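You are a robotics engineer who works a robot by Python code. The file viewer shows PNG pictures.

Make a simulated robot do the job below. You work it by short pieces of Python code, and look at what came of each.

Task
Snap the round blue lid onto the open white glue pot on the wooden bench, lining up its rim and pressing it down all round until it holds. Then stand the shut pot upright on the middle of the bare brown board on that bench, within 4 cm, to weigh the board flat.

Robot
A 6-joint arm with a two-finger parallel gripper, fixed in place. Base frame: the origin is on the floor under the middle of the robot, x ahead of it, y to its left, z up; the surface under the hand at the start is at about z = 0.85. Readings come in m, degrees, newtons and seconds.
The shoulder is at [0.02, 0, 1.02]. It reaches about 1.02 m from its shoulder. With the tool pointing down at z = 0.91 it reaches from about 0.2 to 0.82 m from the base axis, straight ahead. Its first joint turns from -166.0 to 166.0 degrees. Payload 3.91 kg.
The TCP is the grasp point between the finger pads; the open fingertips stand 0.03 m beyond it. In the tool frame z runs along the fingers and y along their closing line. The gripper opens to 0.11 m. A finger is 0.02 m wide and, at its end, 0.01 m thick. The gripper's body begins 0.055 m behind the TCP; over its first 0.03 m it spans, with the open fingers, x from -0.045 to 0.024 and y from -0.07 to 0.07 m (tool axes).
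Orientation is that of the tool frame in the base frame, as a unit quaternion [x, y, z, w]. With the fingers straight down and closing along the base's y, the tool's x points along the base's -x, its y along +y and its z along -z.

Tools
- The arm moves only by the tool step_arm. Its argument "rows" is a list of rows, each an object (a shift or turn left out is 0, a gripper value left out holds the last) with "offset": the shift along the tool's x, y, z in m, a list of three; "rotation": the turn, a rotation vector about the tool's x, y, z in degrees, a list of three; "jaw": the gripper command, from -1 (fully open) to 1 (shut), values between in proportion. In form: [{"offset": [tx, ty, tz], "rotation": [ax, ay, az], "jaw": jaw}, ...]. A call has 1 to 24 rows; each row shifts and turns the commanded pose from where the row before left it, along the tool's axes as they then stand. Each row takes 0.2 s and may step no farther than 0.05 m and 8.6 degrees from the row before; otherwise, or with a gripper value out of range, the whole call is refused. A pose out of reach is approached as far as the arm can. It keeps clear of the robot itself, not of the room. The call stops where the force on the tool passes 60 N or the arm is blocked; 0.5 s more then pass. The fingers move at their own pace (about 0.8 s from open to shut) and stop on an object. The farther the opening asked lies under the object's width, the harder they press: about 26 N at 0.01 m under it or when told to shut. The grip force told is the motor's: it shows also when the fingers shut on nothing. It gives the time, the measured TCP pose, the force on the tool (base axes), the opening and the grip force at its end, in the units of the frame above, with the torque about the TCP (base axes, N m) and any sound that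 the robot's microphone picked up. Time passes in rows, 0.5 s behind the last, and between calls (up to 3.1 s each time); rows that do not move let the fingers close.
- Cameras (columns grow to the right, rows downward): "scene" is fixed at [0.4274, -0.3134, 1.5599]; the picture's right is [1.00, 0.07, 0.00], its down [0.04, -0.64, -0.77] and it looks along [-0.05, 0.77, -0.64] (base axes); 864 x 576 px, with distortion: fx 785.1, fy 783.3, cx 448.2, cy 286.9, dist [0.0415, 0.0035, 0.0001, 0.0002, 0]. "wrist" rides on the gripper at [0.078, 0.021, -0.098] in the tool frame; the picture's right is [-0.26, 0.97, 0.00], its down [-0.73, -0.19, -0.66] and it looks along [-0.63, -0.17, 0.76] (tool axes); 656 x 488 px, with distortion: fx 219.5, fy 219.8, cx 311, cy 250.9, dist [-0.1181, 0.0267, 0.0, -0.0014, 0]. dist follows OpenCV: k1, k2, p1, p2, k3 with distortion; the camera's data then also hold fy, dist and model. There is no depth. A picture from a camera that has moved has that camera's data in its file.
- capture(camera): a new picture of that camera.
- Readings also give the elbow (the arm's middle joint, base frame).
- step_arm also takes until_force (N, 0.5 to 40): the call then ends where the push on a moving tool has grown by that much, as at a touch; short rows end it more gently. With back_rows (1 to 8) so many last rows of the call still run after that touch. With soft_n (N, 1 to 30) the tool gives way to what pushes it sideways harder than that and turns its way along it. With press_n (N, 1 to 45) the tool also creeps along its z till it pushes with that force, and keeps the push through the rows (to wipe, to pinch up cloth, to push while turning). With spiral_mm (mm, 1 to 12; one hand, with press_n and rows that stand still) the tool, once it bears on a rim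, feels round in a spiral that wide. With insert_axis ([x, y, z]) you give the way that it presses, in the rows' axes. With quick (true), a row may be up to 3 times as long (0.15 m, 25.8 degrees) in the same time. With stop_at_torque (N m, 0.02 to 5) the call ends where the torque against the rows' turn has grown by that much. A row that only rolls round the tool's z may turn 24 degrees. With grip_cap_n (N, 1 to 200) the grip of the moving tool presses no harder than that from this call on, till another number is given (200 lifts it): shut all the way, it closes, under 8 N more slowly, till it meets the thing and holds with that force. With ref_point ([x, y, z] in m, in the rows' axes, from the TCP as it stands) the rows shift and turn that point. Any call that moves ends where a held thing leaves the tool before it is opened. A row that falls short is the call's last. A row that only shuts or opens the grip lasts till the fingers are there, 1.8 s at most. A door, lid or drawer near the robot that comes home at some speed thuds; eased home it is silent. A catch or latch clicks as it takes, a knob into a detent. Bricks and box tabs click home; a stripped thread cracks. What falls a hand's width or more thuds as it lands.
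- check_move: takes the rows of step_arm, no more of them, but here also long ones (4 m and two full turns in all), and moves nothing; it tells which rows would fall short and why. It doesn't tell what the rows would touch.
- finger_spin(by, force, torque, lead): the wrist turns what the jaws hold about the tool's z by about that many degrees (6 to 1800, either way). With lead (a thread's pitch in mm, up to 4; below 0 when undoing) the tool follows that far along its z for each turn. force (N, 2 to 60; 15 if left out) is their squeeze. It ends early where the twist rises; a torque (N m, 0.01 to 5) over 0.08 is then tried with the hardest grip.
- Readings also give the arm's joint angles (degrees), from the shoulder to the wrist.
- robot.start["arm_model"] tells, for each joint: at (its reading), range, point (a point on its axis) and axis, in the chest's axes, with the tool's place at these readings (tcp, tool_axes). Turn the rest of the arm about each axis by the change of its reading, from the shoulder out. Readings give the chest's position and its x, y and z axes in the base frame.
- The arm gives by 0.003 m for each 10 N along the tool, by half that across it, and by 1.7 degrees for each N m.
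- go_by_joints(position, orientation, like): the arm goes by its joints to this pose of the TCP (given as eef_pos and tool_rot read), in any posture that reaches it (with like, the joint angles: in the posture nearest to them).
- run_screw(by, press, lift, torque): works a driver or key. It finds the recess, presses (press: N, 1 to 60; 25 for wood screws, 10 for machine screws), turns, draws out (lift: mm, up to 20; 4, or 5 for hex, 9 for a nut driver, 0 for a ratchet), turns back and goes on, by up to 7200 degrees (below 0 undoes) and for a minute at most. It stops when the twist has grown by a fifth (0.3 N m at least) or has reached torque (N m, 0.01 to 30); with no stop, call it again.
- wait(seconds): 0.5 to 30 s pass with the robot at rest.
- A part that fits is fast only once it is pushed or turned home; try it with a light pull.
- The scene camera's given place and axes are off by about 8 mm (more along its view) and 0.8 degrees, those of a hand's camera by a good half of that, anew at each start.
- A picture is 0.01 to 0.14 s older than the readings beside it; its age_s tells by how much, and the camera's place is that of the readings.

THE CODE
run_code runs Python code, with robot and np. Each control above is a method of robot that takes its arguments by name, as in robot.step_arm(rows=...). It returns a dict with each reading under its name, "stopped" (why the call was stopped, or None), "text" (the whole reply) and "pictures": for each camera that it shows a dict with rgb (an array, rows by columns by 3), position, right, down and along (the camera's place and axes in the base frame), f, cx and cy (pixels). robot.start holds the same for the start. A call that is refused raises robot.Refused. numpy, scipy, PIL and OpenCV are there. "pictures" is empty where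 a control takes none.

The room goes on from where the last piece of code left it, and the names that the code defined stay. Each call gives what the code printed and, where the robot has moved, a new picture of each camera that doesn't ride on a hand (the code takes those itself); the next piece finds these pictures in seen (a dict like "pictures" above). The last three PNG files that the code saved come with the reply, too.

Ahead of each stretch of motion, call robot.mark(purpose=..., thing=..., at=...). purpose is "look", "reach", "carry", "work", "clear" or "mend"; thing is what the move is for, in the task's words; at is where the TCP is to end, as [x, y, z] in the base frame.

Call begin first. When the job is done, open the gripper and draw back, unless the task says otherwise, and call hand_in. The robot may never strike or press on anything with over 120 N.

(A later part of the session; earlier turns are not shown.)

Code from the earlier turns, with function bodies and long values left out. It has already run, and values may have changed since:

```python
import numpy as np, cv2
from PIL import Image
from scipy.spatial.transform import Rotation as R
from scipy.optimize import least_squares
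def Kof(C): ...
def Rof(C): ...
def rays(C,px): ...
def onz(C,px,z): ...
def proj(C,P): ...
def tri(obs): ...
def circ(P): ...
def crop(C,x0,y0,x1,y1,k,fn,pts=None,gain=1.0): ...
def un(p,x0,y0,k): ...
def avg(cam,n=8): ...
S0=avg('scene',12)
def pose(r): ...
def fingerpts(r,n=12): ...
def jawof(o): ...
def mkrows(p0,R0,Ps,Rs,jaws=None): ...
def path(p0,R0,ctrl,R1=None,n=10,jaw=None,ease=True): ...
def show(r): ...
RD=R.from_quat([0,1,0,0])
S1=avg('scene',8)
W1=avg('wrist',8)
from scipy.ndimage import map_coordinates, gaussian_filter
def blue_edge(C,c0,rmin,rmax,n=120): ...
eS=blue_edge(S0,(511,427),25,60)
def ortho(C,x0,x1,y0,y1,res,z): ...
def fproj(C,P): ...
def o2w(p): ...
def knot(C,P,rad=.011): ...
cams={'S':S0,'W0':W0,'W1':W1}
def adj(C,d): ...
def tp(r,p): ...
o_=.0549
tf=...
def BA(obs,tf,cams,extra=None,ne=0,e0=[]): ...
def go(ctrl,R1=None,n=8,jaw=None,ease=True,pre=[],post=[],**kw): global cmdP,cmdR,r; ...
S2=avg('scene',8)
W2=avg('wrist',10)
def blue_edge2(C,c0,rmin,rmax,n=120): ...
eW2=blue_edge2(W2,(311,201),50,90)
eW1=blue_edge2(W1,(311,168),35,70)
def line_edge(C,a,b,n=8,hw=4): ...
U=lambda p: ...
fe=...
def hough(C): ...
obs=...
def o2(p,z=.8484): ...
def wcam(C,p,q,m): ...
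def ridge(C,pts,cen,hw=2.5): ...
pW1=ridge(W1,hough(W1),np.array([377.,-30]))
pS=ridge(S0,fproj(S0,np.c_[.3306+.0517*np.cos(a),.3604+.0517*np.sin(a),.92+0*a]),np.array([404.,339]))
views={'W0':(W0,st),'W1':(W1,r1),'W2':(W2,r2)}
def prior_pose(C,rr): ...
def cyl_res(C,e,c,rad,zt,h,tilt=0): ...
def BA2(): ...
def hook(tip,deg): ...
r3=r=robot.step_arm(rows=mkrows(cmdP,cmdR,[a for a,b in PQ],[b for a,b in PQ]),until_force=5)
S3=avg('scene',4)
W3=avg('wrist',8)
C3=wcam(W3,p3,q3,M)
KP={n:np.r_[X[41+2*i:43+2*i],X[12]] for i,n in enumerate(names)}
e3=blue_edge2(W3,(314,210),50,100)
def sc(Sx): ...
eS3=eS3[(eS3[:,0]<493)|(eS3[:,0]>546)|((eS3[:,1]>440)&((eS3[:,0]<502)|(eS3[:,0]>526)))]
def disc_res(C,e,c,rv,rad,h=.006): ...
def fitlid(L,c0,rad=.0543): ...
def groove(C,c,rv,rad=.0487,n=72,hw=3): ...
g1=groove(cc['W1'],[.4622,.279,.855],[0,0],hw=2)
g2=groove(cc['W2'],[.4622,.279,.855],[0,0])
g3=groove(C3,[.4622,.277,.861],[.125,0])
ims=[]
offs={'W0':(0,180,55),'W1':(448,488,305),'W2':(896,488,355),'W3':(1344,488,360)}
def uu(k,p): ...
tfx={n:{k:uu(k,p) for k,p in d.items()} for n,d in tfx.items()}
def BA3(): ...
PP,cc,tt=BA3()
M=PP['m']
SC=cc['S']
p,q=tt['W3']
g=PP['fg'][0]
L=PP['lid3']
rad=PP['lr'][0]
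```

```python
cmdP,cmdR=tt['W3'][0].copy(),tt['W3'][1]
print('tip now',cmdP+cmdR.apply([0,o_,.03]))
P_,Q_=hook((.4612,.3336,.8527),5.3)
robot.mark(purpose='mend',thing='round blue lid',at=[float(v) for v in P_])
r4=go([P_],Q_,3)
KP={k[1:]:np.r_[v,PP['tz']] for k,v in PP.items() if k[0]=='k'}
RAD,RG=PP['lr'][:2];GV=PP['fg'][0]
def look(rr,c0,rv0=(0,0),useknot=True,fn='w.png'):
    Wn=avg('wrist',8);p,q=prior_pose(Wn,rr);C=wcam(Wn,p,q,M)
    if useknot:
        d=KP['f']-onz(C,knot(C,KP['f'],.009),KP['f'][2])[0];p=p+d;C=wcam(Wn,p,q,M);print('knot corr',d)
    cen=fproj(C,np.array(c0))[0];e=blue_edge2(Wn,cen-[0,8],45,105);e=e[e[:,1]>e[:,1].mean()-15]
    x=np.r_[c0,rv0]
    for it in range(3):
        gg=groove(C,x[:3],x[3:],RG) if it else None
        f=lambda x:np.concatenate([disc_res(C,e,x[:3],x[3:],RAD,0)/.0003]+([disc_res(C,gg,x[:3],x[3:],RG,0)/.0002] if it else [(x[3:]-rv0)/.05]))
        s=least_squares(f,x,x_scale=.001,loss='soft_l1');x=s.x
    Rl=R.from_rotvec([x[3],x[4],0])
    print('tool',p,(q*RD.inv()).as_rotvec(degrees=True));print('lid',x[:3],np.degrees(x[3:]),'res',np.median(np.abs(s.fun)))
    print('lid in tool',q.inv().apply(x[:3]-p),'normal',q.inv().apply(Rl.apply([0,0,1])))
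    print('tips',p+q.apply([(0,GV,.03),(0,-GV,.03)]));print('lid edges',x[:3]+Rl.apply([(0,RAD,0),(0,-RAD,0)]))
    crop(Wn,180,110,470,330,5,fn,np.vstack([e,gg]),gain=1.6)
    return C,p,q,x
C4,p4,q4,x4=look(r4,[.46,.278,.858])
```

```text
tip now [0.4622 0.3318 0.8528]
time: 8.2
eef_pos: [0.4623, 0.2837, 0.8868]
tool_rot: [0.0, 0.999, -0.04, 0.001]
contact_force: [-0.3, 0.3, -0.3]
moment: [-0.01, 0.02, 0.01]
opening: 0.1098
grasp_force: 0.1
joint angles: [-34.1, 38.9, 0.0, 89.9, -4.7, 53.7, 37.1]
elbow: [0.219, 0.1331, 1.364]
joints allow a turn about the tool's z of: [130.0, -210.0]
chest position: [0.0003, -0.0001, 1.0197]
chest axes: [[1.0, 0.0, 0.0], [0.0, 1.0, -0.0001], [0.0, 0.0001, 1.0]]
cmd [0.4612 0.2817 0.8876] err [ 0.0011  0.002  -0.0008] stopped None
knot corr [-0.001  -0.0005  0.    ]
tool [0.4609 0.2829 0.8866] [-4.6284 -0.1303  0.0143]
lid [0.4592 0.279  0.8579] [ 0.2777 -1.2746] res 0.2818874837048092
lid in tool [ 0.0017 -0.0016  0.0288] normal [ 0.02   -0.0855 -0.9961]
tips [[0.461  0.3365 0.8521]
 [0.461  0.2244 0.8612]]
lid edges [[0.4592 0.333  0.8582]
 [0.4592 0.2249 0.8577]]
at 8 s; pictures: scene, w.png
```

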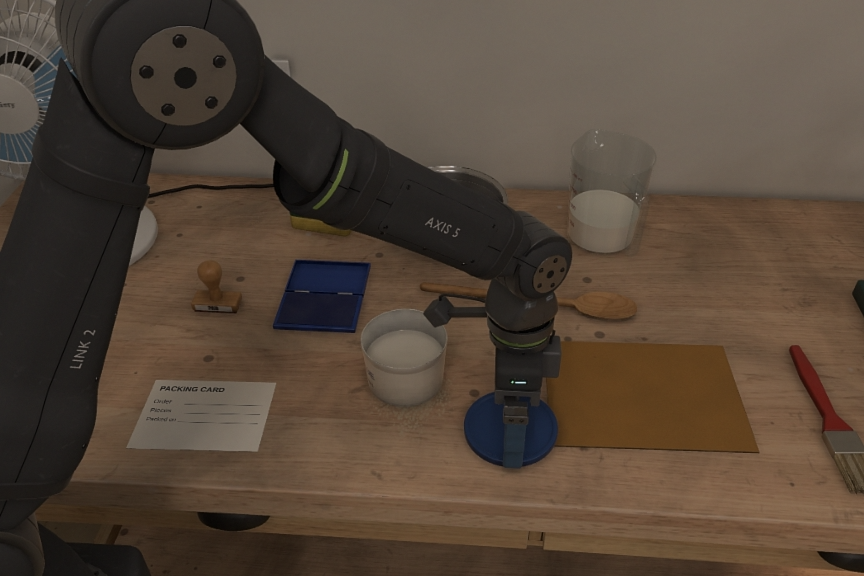

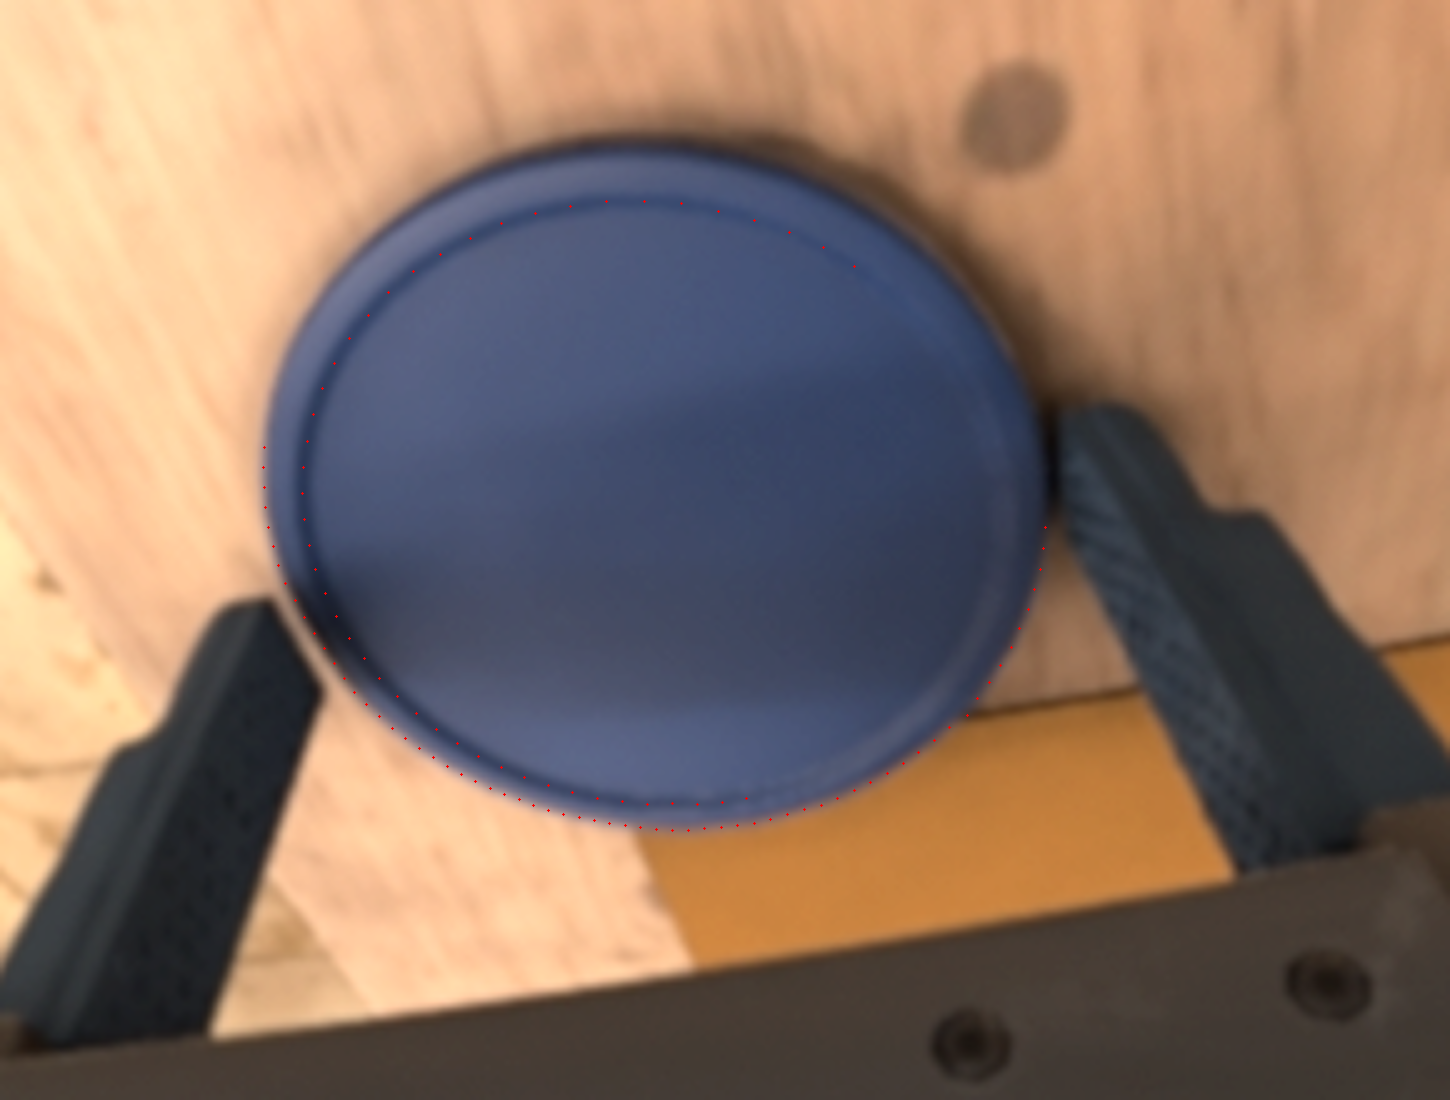

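```python
cmdP,cmdR=p4.copy(),q4
tip=cmdP+cmdR.apply([0,o_,.03]);print(tip)
P_,Q_=hook((.4595,tip[1]-.0027,tip[2]),4.63)
robot.mark(purpose='reach',thing='round blue lid',at=[float(v) for v in P_])
r5=go([P_],Q_,3)
C5,p5,q5,x5=look(r5,[.4592,.279,.858])
```

```text
[0.461  0.3352 0.8522]
time: 9.2
eef_pos: [0.4607, 0.2793, 0.8865]
tool_rot: [0.0, 0.999, -0.039, 0.001]
contact_force: [-0.2, 0.1, -0.2]
moment: [0.0, 0.01, -0.04]
opening: 0.1098
grasp_force: 0.1
joint angles: [-34.0, 38.6, 0.0, 90.5, -4.8, 53.5, 36.9]
elbow: [0.2195, 0.1351, 1.3655]
joints allow a turn about the tool's z of: [130.0, -210.0]
chest position: [0.0003, -0.0001, 1.0197]
chest axes: [[1.0, 0.0, 0.0], [0.0, 1.0, 0.0], [0.0, 0.0, 1.0]]
cmd [0.4595 0.2802 0.8866] err [ 0.0012 -0.0009 -0.0001] stopped None
knot corr [-0.0015  0.001   0.    ]
tool [0.4592 0.2806 0.8866] [-4.5855 -0.1104 -0.0357]
lid [0.4592 0.2777 0.8581] [ 0.3628 -1.2667] res 0.3372760488743257
lid in tool [ 0.0001 -0.0006  0.0286] normal [ 0.0202 -0.0863 -0.9961]
tips [[0.4593 0.3342 0.8522]
 [0.4592 0.2221 0.8612]]
lid edges [[0.4592 0.3317 0.8584]
 [0.4592 0.2236 0.8577]]
at 9 s; pictures: scene, w.png
```

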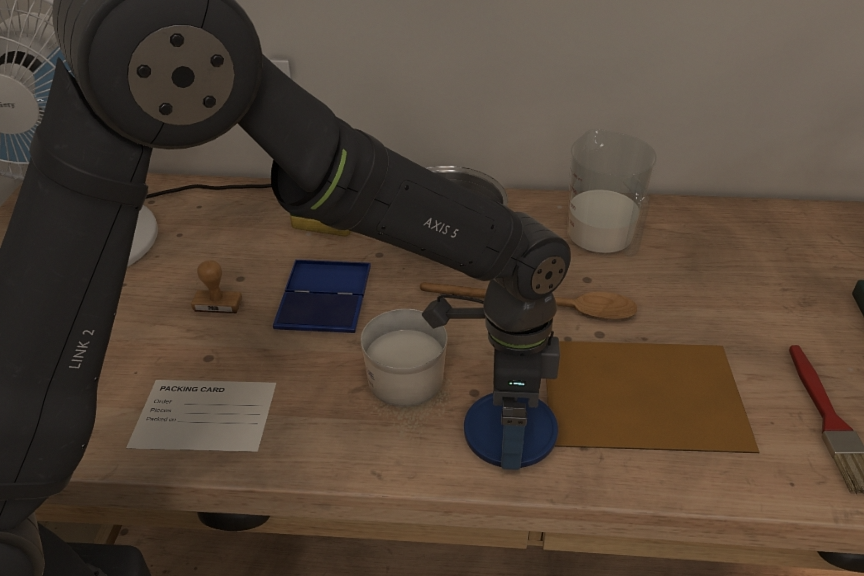

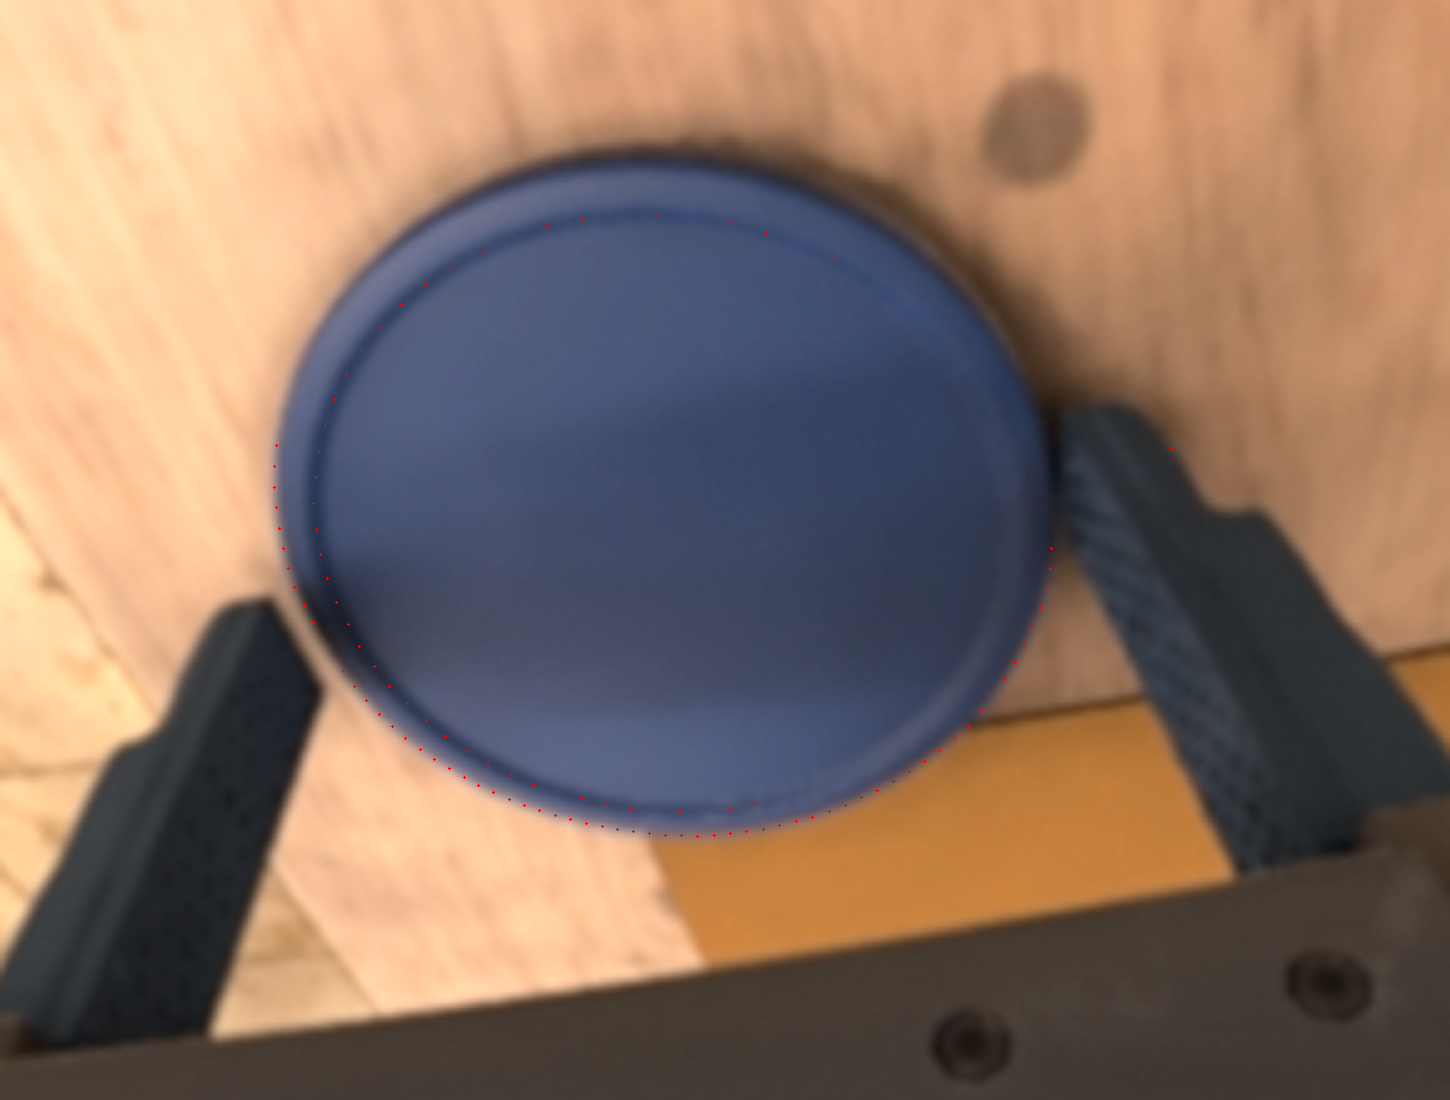

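```python
cmdP,cmdR=p5.copy(),q5
way=[((.4578,.3335,.8523),4.6),((.4535,.3337,.8523),4.6),((.4475,.3336,.8523),4.6),((.442,.3332,.8522),4.6),((.4385,.3327,.852),4.4),((.4372,.3325,.8518),3.7),
     ((.437,.3325,.8516),2.7),((.437,.3325,.8514),1.6),((.437,.3326,.8513),.6),((.437,.3326,.8512),0)]
PQ=[hook(*w_) for w_ in way]
robot.mark(purpose='reach',thing='round blue lid',at=[float(v) for v in PQ[-1][0]])
r6=r=robot.step_arm(rows=mkrows(cmdP,cmdR,[a for a,b in PQ],[b for a,b in PQ]),until_force=5);show(r)
cmdP,cmdR=PQ[-1];print(cmdP)
C6,p6,q6,x6=look(r6,[.4592,.2777,.858])
```

```text
time: 11.6
eef_pos: [0.4388, 0.2769, 0.8817]
tool_rot: [0.0, 1.0, -0.002, -0.002]
contact_force: [-0.3, -1.0, 0.8]
moment: [-0.01, 0.03, -0.02]
opening: 0.1098
grasp_force: 0.0
joint angles: [-33.6, 36.5, 0.0, 95.4, -0.2, 48.6, 33.7]
elbow: [0.2086, 0.1237, 1.3759]
joints allow a turn about the tool's z of: [140.0, -200.0]
chest position: [0.0003, -0.0001, 1.0197]
chest axes: [[1.0, 0.0, 0.0], [0.0, 1.0, 0.0], [0.0, 0.0, 1.0]]
[0.437  0.2777 0.8812]
knot corr [-0.0018  0.0004  0.    ]
tool [0.4366 0.2775 0.8821] [-0.2411  0.2819  0.0247]
lid [0.4585 0.277  0.8587] [ 0.9363 -1.2519] res 0.32134235145613266
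lid in tool [-0.0221 -0.0005  0.0233] normal [ 0.0268 -0.0205 -0.9994]
tips [[0.4364 0.3337 0.8518]
 [0.4364 0.2212 0.8523]]
lid edges [[0.4585 0.331  0.8595]
 [0.4585 0.223  0.8578]]
at 12 s; pictures: scene, w.png
```

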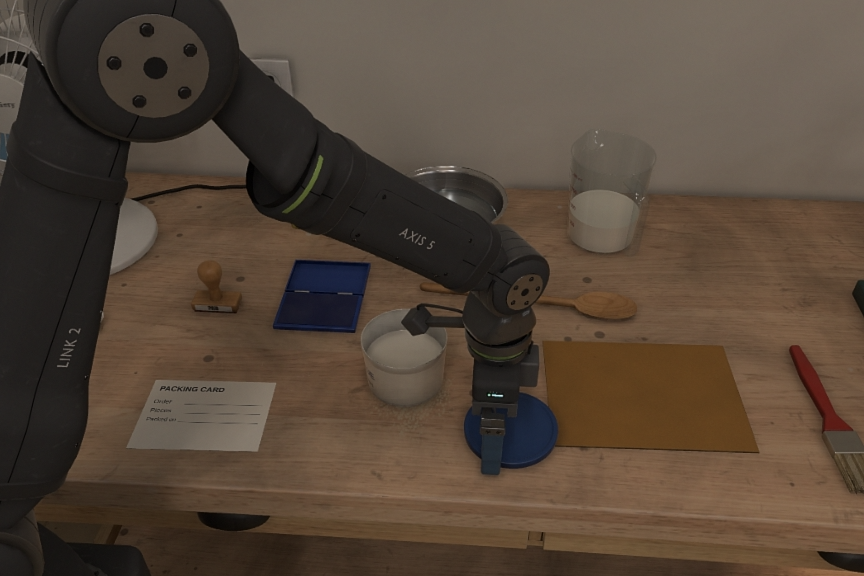

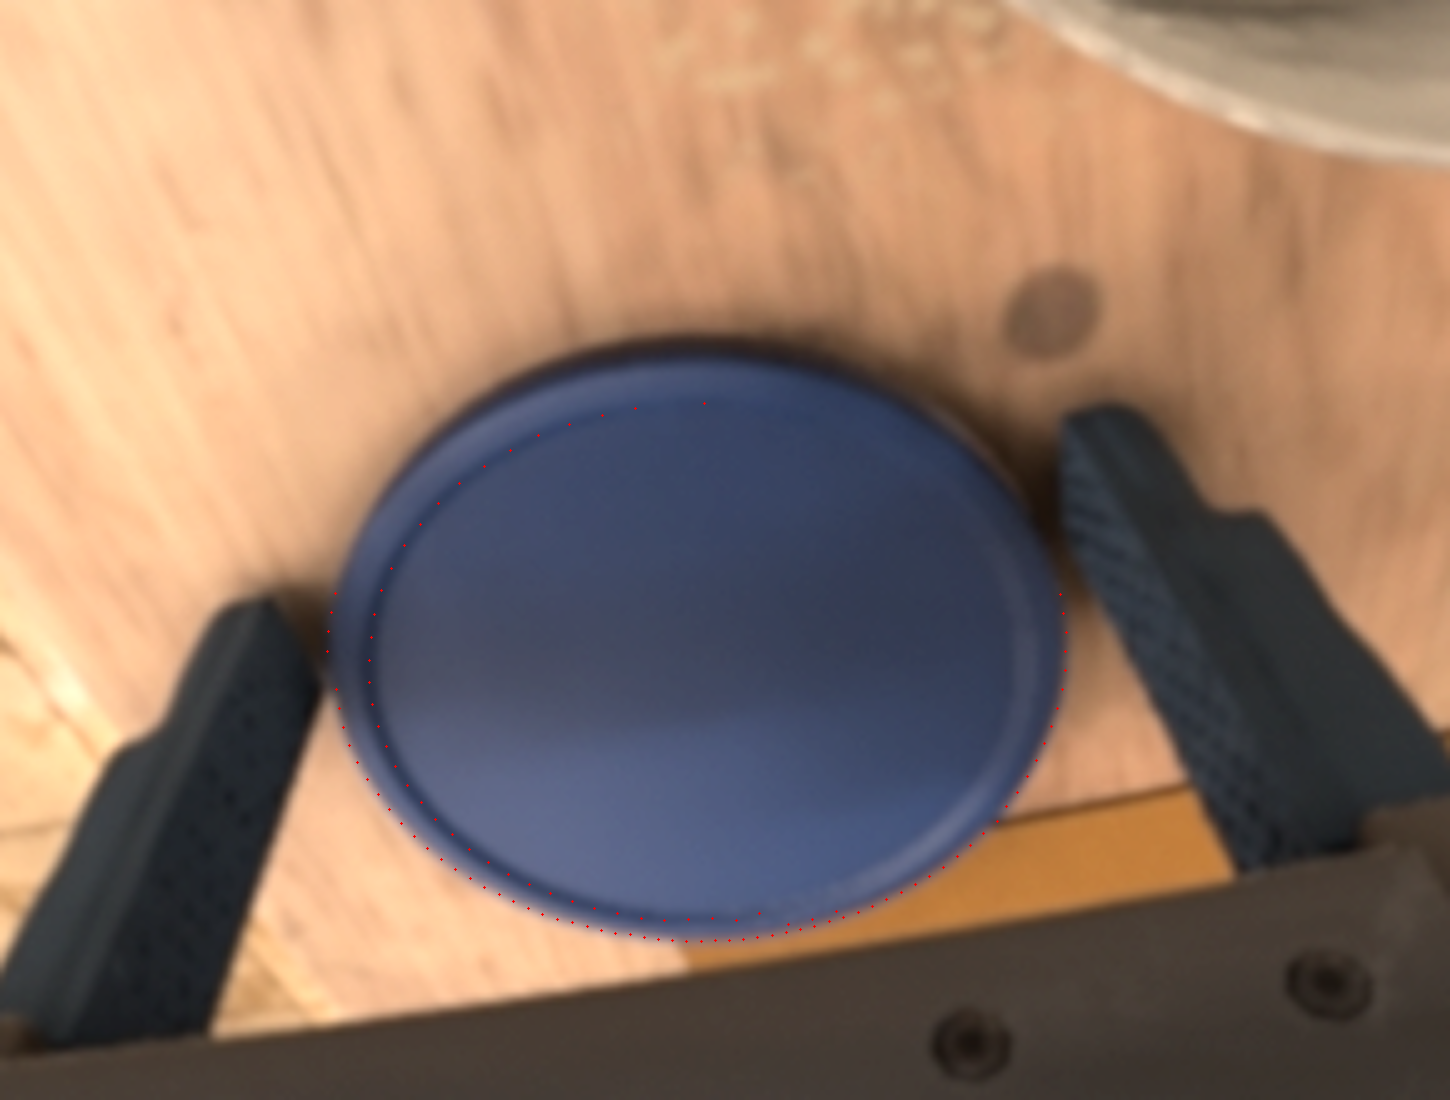

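```python
cmdP=np.array([.4366,.2775,.8817])
robot.mark(purpose='reach',thing='round blue lid',at=[float(v) for v in cmdP])
r7=r=robot.step_arm(rows=[{'jaw':1}],grip_cap_n=14);show(r)
C7,p7,q7,x7=look(r7,[.4585,.277,.858])
```

```text
time: 12.5
eef_pos: [0.4389, 0.2769, 0.8818]
tool_rot: [0.0, 1.0, -0.002, -0.002]
contact_force: [0.6, -0.2, 0.5]
mean force: [0.01, 0.11, -0.26]
moment: [0.01, -0.03, -0.02]
opening: 0.1052
grasp_force: 12.1
joint angles: [-33.6, 36.5, 0.0, 95.4, -0.1, 48.5, 33.6]
elbow: [0.2086, 0.1237, 1.3759]
joints allow a turn about the tool's z of: [140.0, -200.0]
chest position: [0.0003, -0.0001, 1.0197]
chest axes: [[1.0, 0.0, 0.0], [0.0, 1.0, 0.0], [0.0, 0.0, 1.0]]
knot corr [-0.0018 -0.      0.    ]
tool [0.4366 0.2771 0.8821] [-0.2205  0.2822  0.0327]
lid [0.4583 0.2767 0.8593] [ 0.6606 -1.2332] res 0.26724045929280016
lid in tool [-0.0218 -0.0003  0.0227] normal [ 0.0265 -0.0154 -0.9995]
tips [[0.4365 0.3332 0.8519]
 [0.4365 0.2207 0.8523]]
lid edges [[0.4583 0.3308 0.8599]
 [0.4583 0.2227 0.8587]]
at 13 s; pictures: scene, w.png
```

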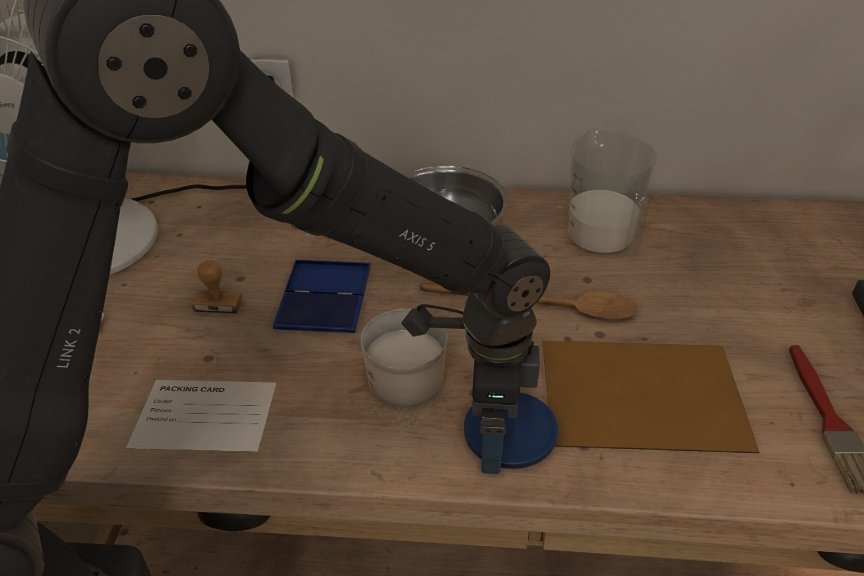

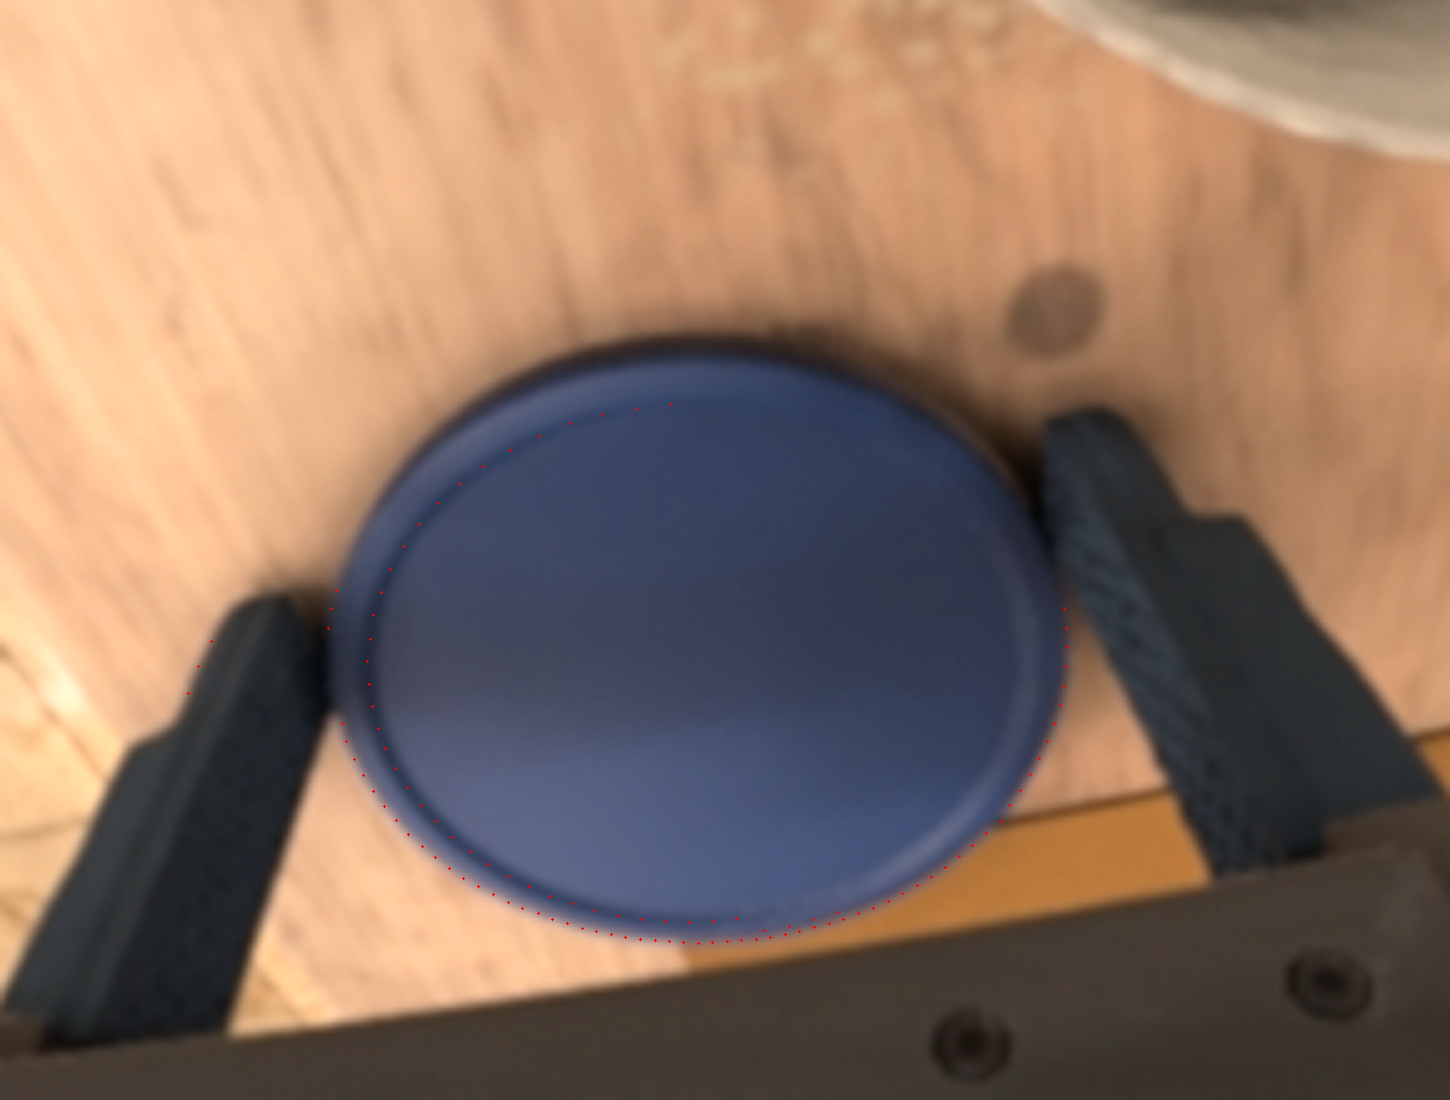

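```python
cmdP=np.array([.4366,.2773,.882]);cmdR=q7
RL=R.from_rotvec([-.75,1.3,0],degrees=True)*RD
tgt=[.422,.2855,.975]
robot.mark(purpose='carry',thing='round blue lid',at=[.308,.35,.968])
r8=go([(.4366,.2773,.95),tgt],RL,7)
c0=np.array(tgt)+RL.apply([-.0218,-.0003,.0227])
C8,p8,q8,x8=look(r8,c0,useknot=False)
crop(C8,0,0,656,400,2,'c.png',gain=1.3)
```

```text
time: 14.3
eef_pos: [0.4234, 0.2859, 0.9749]
tool_rot: [0.0, 1.0, -0.007, -0.01]
contact_force: [-1.0, 0.6, -1.1]
moment: [0.01, 0.02, -0.02]
opening: 0.105
grasp_force: 12.1
joint angles: [-35.3, 27.7, 0.0, 92.5, 0.0, 61.2, 35.3]
elbow: [0.1594, 0.0982, 1.4063]
joints allow a turn about the tool's z of: [130.0, -200.0]
chest position: [0.0003, -0.0001, 1.0197]
chest axes: [[1.0, 0.0, 0.0], [0.0, 1.0, 0.0], [0.0, 0.0, 1.0]]
cmd [0.422  0.2855 0.975 ] err [ 0.0014  0.0004 -0.0001] stopped None
tool [0.4234 0.2855 0.9747] [-0.8099  1.1276  0.0539]
lid [0.4449 0.2849 0.9514] [ 0.0081 -0.617 ] res 0.3965316537810071
lid in tool [-0.0219 -0.0003  0.023 ] normal [ 0.0304 -0.0143 -0.9994]
tips [[0.4228 0.3413 0.944 ]
 [0.4229 0.2288 0.9455]]
lid edges [[0.4449 0.3389 0.9514]
 [0.4449 0.2308 0.9514]]
at 14 s; pictures: scene, w.png, c.png
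```

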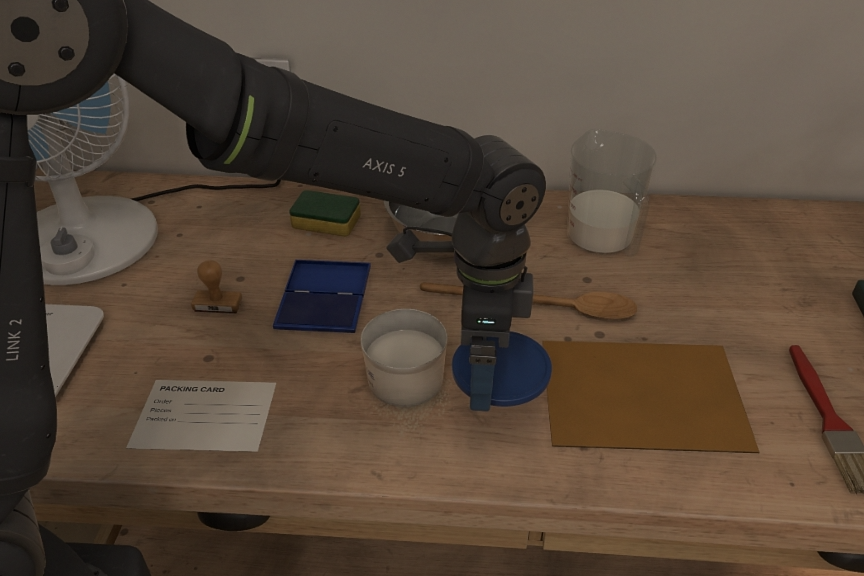

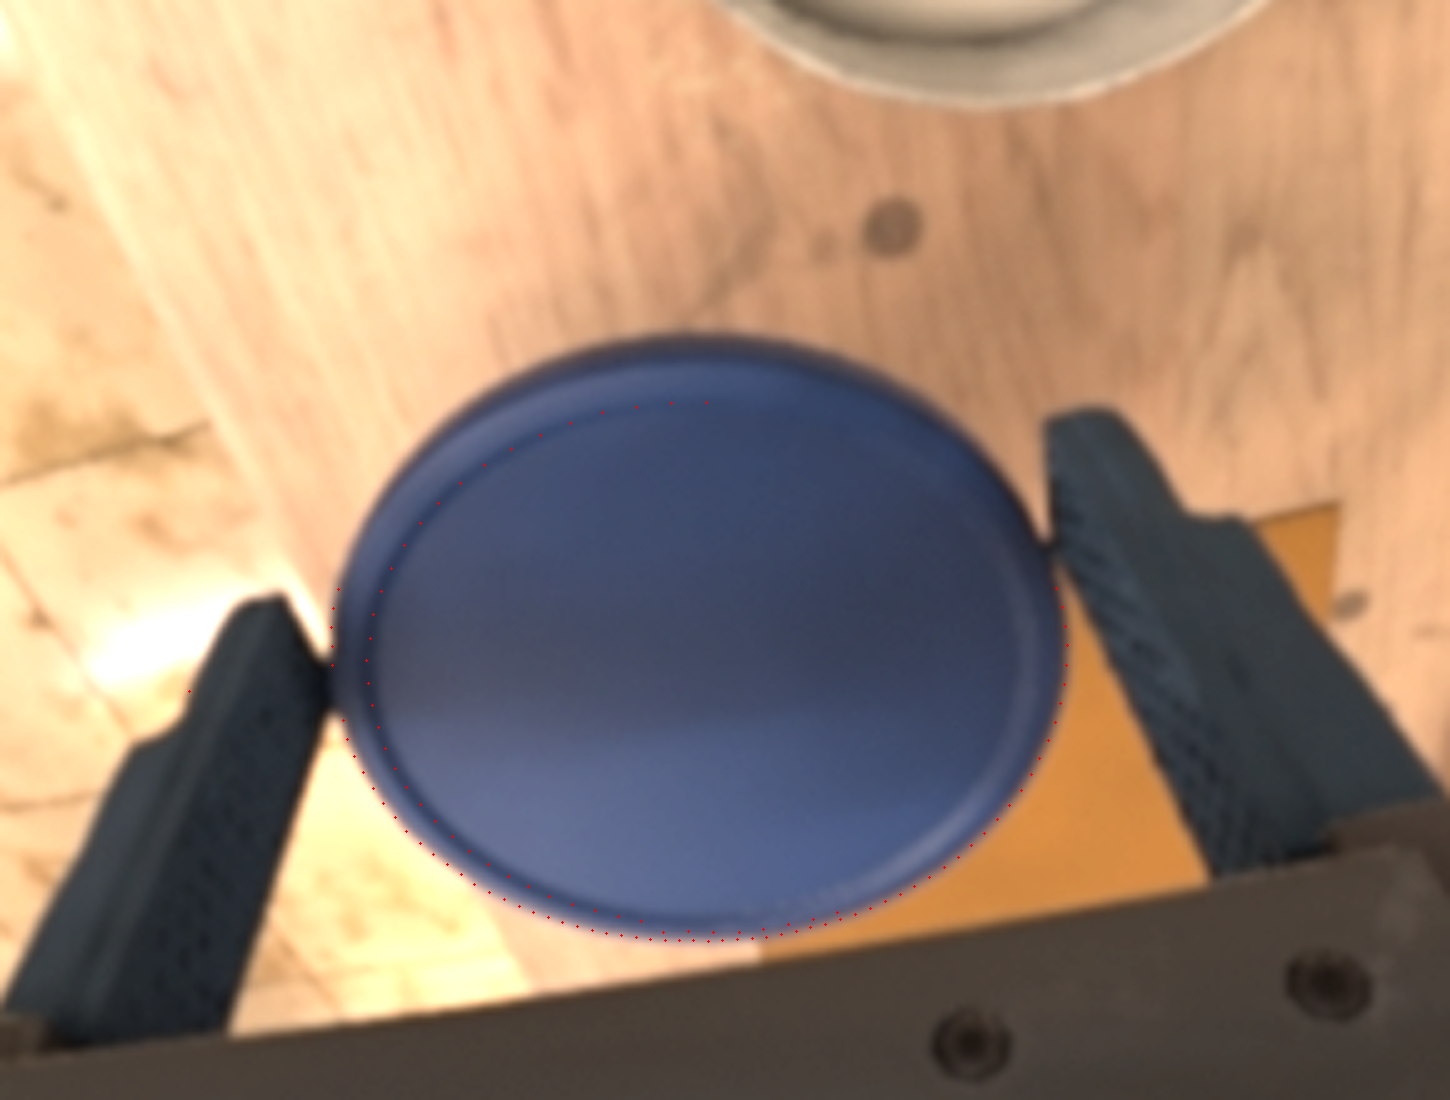

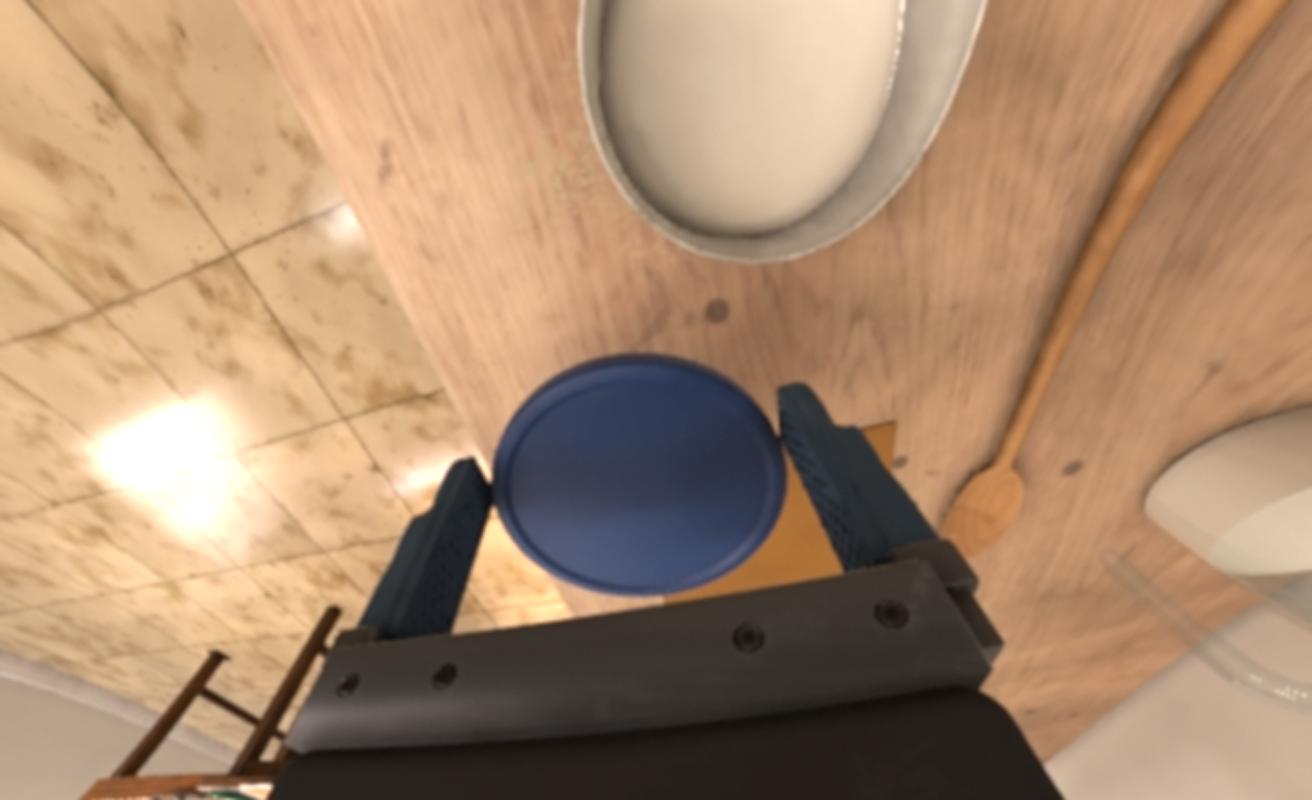

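```python
ds=[KP[k]-onz(C8,knot(C8,KP[k],.009),KP[k][2])[0] for k in 'fd'];print(ds)
p8c=p8+ds[0];C8c=wcam(C8,p8c,q8,M)
def rimpts(C,c,angs,rad=.0511,hw=3):
    a=np.radians(angs);px=fproj(C,np.c_[c[0]+rad*np.cos(a),c[1]+rad*np.sin(a),c[2]+0*a]);px=px[px[:,1]>4]
    return ridge(C,px,fproj(C,np.array(c))[0],hw)
e=rimpts(C8c,[.3302,.3496,.9222],np.arange(-130,100,5))
for z in (.919,.921,.922,.924): print(z,circ(onz(C8c,e,z)),circ(onz(SC,pS,z)),circ(onz(cc['W1'],pW1,z)))
potc=circ(onz(C8c,e,.922))[0]
print(p8c,potc)
if np.linalg.norm(potc-[.3302,.3496])<.002:
    cmdP,cmdR=p8c,q8
    RL=R.from_rotvec([-.75,1.6,0],degrees=True)*RD
    tgt=np.r_[potc,.922+.009+.009]-RL.apply([-.0219,-.0003,.023])
    robot.mark(purpose='carry',thing='round blue lid',at=[float(v) for v in tgt])
    r9=go([(.40,.298,.985),(tgt[0],tgt[1],.99),tgt],RL,9)
    C9,p9,q9,x9=look(r9,np.r_[potc,.94],useknot=False)
    crop(C9,0,0,656,400,2,'d.png',gain=1.3)
    S9=avg('scene',6);crop(S9,350,280,460,415,8,'c.png',gain=1.8)
```

```text
[array([-0.0002, -0.0001,  0.    ]), array([-0.0007, -0.0014,  0.    ])]
0.919 (array([0.3287, 0.3509]), np.float64(0.05270737736253466), np.float64(0.00014081502475106177)) (array([0.3298, 0.3528]), np.float64(0.05146820125194103), np.float64(0.0002080109251608272)) (array([0.3294, 0.3505]), np.float64(0.05190642555645909), np.float64(8.756848228799745e-05))
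0.921 (array([0.3288, 0.3503]), np.float64(0.052034413694369765), np.float64(0.00013901710953822155)) (array([0.3301, 0.3507]), np.float64(0.05130831690384603), np.float64(0.00020736474576544875)) (array([0.33  , 0.3499]), np.float64(0.05127643741818885), np.float64(8.650566386932957e-05))
0.922 (array([0.3289, 0.3501]), np.float64(0.05169793186028439), np.float64(0.00013811815193180073)) (array([0.3302, 0.3496]), np.float64(0.05122837472979937), np.float64(0.00020704165606774493)) (array([0.3303, 0.3497]), np.float64(0.05096144334905153), np.float64(8.597425466001375e-05))
0.924 (array([0.3291, 0.3495]), np.float64(0.051024968192120344), np.float64(0.00013632023671895693)) (array([0.3305, 0.3476]), np.float64(0.051068490381700235), np.float64(0.00020639547667235895)) (array([0.3308, 0.3491]), np.float64(0.05033145521078008), np.float64(8.49114362413599e-05))
[0.4232 0.2853 0.9747] [0.3289 0.3501]
time: 16.3
eef_pos: [0.3066, 0.3502, 0.9637]
tool_rot: [0.0, 1.0, -0.008, -0.013]
contact_force: [1.0, 0.7, -0.5]
moment: [0.0, 0.02, 0.01]
opening: 0.105
grasp_force: 12.1
joint angles: [-50.3, 24.1, 0.0, 99.8, 0.8, 57.9, 49.9]
elbow: [0.1106, 0.1113, 1.4149]
joints allow a turn about the tool's z of: [120.0, -220.0]
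chest position: [0.0003, -0.0001, 1.0197]
chest axes: [[1.0, 0.0, 0.0], [0.0, 1.0, -0.0001], [0.0, 0.0001, 1.0]]
cmd [0.3077 0.3507 0.9636] err [-0.0011 -0.0005  0.0001] stopped None
tool [0.3075 0.3509 0.9635] [-0.8807  1.5393 -0.0124]
lid [0.3288 0.3502 0.9398] [-0.2086 -0.1158] res 0.3852487888802991
lid in tool [-0.022  -0.0004  0.0231] normal [ 0.0289 -0.0117 -0.9995]
tips [[0.3067 0.4067 0.9327]
 [0.3067 0.2942 0.9344]]
lid edges [[0.3288 0.4042 0.9396]
 [0.3288 0.2961 0.94  ]]
at 16 s; pictures: scene, w.png, d.png, c.png
```

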